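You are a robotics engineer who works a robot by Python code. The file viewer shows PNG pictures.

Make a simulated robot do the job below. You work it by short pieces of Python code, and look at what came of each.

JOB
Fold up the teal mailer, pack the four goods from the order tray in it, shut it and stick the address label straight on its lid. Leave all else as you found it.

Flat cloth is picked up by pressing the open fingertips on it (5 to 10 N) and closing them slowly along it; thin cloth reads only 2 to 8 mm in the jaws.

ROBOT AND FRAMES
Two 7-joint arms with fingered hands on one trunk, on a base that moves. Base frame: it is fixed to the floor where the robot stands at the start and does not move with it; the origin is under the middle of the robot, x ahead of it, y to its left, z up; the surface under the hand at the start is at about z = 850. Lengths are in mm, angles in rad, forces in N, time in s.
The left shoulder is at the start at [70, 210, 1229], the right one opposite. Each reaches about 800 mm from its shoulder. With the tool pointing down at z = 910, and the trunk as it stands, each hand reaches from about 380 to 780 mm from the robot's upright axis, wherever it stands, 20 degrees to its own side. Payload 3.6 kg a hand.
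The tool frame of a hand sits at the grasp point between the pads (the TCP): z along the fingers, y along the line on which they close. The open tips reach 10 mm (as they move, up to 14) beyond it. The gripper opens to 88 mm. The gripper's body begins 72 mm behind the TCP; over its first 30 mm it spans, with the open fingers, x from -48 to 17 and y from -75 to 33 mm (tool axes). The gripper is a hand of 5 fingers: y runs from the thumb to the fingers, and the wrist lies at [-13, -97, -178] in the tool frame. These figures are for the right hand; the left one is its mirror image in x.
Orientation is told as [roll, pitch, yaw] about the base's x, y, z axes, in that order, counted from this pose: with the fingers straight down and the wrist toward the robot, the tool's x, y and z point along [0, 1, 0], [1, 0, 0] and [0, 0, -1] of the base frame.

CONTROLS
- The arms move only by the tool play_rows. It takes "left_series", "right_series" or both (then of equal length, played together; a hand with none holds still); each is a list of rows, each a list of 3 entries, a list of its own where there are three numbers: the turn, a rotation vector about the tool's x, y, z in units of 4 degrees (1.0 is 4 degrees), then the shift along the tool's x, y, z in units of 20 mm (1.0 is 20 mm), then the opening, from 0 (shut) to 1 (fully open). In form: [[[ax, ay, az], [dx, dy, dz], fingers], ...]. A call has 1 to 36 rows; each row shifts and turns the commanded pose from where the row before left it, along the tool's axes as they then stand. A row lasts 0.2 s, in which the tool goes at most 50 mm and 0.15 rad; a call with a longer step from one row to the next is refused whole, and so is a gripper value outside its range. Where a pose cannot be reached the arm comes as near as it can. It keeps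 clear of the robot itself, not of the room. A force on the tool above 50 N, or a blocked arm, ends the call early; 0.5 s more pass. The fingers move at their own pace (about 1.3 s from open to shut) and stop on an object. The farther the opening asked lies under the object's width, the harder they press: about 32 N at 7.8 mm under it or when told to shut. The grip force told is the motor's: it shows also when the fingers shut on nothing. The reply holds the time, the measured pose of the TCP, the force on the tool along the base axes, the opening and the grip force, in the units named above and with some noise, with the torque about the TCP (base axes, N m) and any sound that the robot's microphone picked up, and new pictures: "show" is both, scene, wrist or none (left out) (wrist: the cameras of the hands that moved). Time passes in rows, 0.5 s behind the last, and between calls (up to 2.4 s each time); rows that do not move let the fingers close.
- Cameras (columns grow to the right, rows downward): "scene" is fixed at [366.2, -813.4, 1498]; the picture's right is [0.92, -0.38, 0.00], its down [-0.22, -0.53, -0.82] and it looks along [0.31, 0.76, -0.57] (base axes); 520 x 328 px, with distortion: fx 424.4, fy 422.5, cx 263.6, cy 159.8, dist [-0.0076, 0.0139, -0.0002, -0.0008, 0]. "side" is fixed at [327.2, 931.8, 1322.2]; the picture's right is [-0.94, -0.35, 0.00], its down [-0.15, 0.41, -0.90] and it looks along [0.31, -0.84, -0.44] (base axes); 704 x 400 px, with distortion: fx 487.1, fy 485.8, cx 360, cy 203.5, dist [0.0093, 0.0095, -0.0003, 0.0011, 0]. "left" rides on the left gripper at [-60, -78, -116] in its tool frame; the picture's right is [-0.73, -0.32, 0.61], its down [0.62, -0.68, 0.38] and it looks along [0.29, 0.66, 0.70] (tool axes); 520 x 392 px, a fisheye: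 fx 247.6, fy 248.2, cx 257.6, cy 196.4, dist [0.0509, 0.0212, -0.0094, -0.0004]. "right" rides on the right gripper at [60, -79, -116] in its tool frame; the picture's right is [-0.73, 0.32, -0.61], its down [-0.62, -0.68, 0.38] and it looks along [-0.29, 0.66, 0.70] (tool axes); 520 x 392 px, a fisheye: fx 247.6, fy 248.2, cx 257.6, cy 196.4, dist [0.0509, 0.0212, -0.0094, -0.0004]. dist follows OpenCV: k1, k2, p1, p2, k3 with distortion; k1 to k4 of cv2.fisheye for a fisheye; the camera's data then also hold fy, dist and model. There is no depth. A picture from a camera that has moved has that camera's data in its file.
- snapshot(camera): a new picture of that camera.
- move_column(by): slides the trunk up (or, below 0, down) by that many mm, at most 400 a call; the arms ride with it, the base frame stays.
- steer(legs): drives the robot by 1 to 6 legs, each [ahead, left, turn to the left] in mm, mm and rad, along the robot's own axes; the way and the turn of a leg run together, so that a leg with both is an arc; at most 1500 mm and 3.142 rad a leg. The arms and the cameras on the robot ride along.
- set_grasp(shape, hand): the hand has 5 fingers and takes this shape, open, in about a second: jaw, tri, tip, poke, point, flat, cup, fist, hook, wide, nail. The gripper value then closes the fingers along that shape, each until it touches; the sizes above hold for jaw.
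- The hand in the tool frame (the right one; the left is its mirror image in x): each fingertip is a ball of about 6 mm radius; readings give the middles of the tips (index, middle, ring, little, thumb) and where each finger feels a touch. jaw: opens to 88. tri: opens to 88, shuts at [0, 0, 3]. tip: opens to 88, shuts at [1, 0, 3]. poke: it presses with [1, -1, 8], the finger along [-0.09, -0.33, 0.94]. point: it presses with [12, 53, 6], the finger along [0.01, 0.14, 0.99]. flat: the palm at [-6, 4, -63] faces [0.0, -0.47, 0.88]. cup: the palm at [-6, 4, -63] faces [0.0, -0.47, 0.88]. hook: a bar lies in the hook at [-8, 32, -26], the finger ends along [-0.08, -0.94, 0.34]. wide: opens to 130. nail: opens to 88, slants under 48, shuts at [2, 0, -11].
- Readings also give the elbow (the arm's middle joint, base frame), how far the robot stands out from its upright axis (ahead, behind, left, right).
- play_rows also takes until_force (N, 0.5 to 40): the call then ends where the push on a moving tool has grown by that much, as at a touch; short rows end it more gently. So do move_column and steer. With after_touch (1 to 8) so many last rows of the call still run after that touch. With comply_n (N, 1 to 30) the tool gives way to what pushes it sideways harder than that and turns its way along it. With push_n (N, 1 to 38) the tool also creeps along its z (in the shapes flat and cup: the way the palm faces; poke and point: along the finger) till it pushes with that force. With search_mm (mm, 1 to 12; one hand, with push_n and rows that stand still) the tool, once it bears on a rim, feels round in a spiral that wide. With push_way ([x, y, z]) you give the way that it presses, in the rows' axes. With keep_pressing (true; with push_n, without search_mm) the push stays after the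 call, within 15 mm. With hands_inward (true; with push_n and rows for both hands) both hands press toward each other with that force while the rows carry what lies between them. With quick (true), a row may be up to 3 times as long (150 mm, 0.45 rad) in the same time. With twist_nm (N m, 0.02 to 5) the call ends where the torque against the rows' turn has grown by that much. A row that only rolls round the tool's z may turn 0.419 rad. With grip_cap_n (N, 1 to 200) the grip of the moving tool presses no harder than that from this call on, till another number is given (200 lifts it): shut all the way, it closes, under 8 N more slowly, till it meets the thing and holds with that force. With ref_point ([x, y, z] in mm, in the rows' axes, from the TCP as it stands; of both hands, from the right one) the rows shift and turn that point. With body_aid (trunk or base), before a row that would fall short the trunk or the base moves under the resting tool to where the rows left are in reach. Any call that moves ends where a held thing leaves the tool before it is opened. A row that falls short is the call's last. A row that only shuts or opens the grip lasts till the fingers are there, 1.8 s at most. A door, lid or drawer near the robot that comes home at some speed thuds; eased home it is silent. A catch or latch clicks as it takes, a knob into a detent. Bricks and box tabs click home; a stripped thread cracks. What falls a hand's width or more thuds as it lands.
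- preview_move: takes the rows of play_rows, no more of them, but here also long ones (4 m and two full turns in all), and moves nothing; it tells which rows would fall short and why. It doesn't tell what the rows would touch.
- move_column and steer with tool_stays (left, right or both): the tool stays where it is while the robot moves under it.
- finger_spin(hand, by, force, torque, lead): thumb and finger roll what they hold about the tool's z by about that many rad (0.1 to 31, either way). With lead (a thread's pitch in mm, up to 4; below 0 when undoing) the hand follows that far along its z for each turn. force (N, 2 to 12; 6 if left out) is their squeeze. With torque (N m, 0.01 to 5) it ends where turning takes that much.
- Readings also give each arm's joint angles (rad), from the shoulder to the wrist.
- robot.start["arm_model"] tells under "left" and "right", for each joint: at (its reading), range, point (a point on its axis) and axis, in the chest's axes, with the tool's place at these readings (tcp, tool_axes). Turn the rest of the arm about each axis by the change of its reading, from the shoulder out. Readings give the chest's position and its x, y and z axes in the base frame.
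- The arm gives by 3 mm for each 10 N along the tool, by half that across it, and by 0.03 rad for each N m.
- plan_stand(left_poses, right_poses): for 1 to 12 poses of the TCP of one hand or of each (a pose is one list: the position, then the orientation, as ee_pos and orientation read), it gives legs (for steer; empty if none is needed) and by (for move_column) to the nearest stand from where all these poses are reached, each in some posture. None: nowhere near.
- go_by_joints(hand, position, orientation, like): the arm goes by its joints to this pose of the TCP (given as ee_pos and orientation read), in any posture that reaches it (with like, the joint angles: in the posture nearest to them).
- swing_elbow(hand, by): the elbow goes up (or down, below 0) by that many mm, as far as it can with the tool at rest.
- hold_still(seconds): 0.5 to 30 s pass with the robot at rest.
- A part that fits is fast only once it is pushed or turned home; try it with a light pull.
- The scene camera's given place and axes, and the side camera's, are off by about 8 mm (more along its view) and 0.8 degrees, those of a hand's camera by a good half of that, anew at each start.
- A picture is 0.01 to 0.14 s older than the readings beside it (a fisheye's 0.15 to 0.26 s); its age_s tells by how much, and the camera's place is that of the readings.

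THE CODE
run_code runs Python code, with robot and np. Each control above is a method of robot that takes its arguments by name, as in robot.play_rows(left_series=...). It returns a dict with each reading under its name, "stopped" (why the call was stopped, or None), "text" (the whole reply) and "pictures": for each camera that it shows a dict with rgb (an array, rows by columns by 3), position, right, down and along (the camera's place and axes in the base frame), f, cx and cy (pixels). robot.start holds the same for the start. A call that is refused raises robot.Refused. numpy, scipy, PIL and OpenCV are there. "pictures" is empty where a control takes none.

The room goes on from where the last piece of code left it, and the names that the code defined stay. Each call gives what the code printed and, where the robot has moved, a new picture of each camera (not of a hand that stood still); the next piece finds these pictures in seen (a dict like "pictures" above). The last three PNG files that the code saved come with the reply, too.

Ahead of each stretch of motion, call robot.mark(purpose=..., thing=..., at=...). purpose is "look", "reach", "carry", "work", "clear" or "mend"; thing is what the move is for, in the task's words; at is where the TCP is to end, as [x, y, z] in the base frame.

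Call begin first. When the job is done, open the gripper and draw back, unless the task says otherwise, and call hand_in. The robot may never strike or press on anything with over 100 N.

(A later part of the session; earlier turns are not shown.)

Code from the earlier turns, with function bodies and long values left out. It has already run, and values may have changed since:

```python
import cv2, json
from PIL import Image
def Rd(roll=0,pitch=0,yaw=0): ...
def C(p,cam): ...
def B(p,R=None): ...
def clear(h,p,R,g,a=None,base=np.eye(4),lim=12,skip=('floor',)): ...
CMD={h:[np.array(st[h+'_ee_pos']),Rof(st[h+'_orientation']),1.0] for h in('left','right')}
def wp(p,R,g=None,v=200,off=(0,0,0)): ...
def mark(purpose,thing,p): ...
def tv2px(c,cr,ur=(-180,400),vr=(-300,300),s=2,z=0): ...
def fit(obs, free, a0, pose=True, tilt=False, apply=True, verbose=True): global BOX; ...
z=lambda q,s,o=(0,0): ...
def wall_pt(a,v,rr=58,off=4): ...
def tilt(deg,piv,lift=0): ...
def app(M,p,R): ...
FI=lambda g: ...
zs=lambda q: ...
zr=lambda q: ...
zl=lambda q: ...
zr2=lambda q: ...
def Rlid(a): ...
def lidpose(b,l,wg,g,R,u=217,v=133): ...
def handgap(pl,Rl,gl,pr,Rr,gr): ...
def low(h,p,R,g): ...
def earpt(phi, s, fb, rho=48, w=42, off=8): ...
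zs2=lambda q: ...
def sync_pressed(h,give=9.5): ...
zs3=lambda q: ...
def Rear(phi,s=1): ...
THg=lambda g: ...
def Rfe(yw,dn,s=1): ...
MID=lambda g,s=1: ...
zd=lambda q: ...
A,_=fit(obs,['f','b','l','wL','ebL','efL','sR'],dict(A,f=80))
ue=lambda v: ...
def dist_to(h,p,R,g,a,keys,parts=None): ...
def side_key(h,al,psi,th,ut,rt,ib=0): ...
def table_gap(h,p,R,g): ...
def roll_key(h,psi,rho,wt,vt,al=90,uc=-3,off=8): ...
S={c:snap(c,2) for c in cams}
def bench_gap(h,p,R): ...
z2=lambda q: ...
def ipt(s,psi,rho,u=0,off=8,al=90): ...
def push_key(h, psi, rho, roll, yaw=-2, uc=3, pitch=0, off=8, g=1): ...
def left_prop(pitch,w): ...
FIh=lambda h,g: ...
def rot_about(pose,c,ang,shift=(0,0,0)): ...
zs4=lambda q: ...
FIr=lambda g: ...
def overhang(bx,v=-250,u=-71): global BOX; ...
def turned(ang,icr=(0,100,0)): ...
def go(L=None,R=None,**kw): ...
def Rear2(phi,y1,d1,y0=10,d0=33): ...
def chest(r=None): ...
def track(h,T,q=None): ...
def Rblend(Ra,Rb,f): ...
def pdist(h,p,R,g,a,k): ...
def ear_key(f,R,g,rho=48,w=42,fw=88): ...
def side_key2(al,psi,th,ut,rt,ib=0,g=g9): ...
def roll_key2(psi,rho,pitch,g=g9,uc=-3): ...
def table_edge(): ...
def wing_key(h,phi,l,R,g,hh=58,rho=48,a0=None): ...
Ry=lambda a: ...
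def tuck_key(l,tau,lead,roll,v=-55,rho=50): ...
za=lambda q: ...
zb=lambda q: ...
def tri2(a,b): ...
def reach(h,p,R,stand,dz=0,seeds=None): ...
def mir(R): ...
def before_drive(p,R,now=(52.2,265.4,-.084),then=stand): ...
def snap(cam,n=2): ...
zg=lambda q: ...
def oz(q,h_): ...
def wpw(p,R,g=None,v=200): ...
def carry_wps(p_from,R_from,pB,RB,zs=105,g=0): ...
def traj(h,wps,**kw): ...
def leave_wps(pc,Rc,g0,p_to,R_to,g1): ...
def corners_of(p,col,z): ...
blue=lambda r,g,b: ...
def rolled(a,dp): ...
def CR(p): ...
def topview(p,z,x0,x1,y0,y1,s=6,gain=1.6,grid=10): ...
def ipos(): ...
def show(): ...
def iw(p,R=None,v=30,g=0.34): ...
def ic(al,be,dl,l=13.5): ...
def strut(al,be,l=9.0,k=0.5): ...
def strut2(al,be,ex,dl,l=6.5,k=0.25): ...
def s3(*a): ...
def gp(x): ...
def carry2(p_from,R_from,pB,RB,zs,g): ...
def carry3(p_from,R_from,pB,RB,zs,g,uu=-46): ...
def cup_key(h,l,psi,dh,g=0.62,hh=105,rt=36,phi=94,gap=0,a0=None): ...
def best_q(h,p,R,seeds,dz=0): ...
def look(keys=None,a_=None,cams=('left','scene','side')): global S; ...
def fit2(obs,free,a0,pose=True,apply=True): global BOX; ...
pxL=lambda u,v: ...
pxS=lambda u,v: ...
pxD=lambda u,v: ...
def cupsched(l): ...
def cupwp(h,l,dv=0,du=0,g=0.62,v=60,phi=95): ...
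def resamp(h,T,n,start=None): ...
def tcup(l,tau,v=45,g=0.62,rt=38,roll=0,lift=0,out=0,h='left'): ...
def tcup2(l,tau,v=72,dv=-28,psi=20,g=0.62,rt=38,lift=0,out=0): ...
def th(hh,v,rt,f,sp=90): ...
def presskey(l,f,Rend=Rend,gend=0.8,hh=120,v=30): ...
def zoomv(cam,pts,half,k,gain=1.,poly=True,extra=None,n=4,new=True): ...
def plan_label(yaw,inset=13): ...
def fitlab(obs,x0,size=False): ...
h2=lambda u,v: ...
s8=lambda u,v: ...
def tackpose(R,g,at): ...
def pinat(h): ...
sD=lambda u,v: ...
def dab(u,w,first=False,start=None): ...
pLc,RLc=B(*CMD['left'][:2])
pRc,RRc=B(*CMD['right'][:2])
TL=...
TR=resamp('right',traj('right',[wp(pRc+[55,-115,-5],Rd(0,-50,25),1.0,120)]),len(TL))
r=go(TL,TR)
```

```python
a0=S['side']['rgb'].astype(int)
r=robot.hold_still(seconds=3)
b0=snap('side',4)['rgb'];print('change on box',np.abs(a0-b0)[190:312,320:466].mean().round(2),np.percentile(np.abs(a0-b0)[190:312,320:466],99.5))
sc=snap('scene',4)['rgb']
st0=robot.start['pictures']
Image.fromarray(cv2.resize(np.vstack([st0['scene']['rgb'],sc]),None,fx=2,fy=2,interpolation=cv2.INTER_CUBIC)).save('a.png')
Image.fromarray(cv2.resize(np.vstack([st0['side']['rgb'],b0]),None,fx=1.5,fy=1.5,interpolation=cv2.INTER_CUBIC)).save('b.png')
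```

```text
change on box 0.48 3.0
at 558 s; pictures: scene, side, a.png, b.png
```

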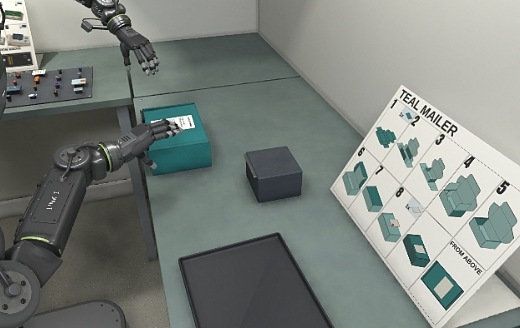

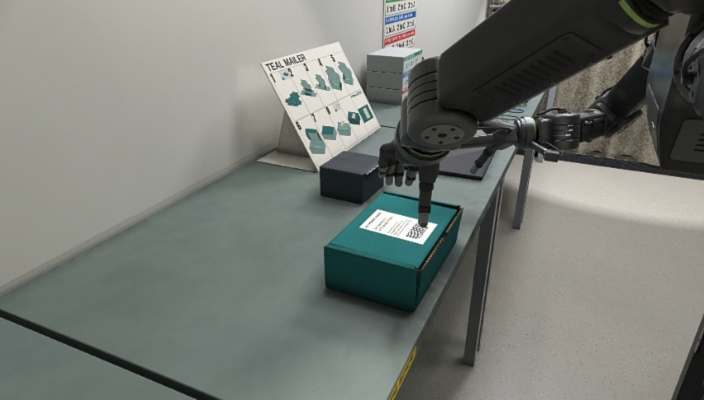

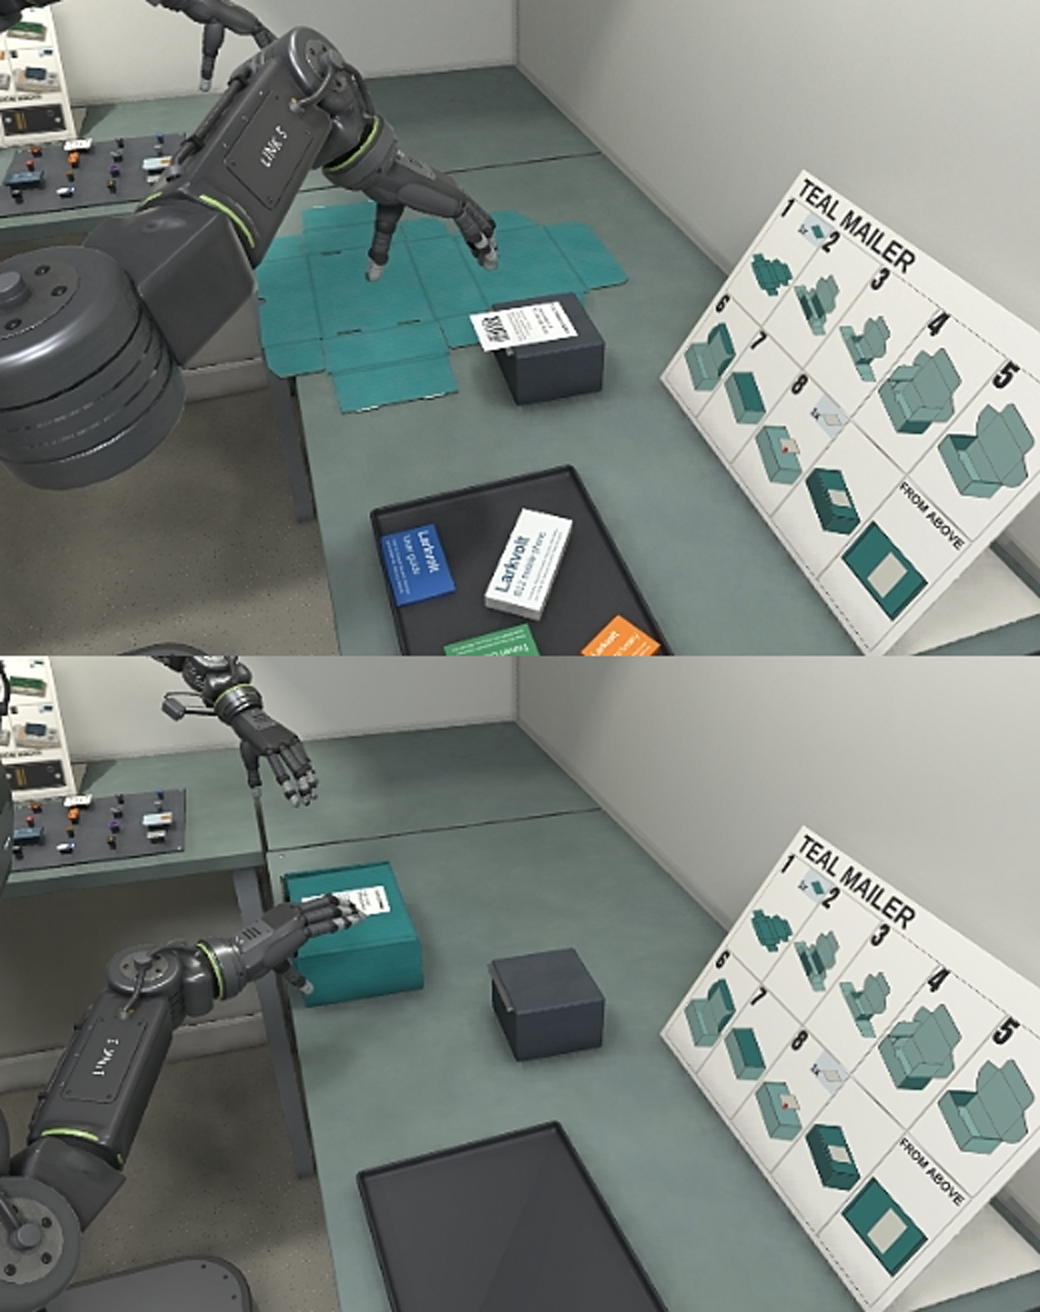

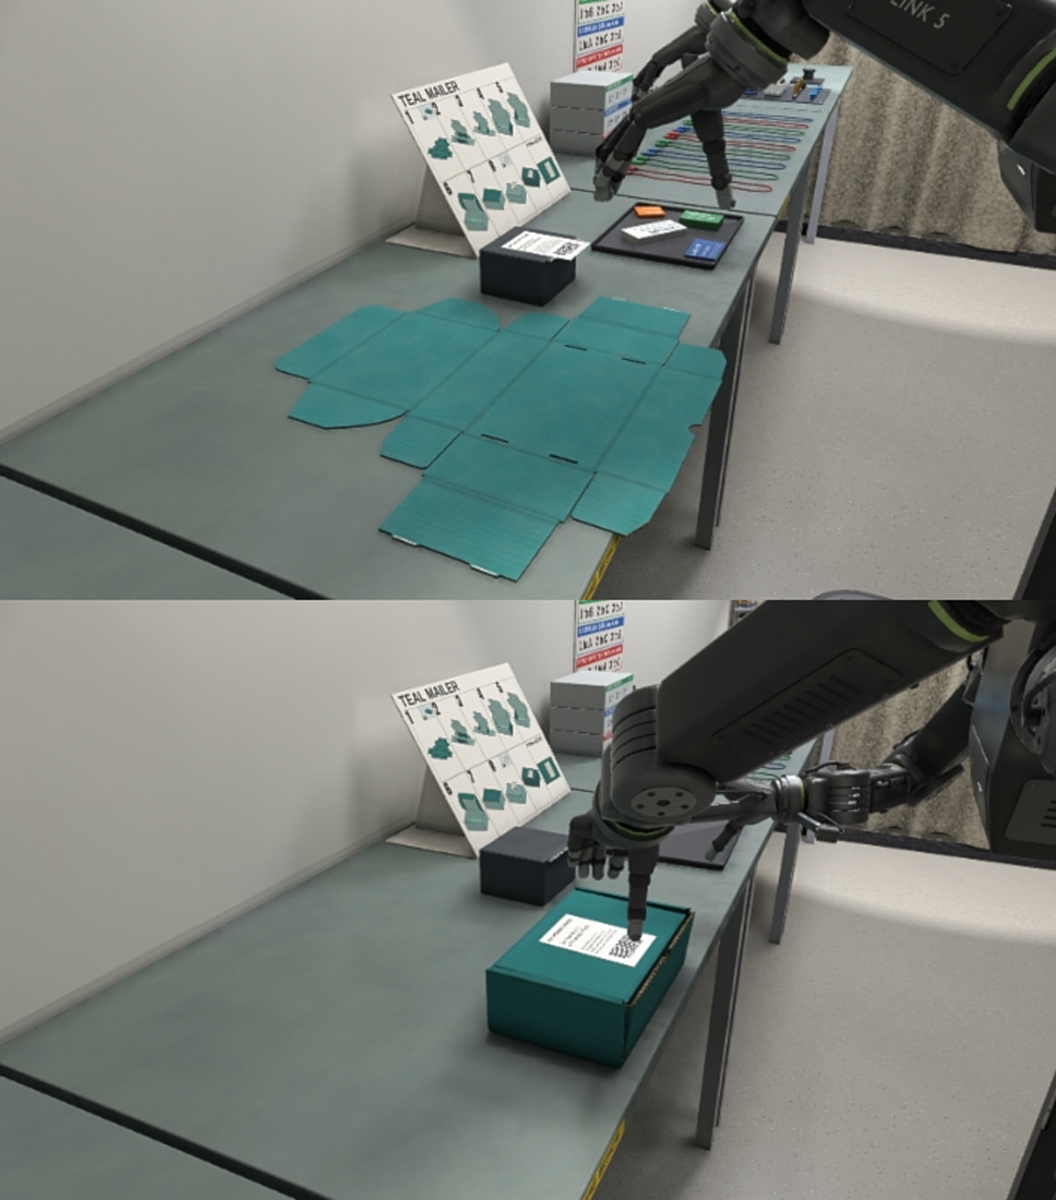

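Request:
hand_in()

```text
Handed in.
```

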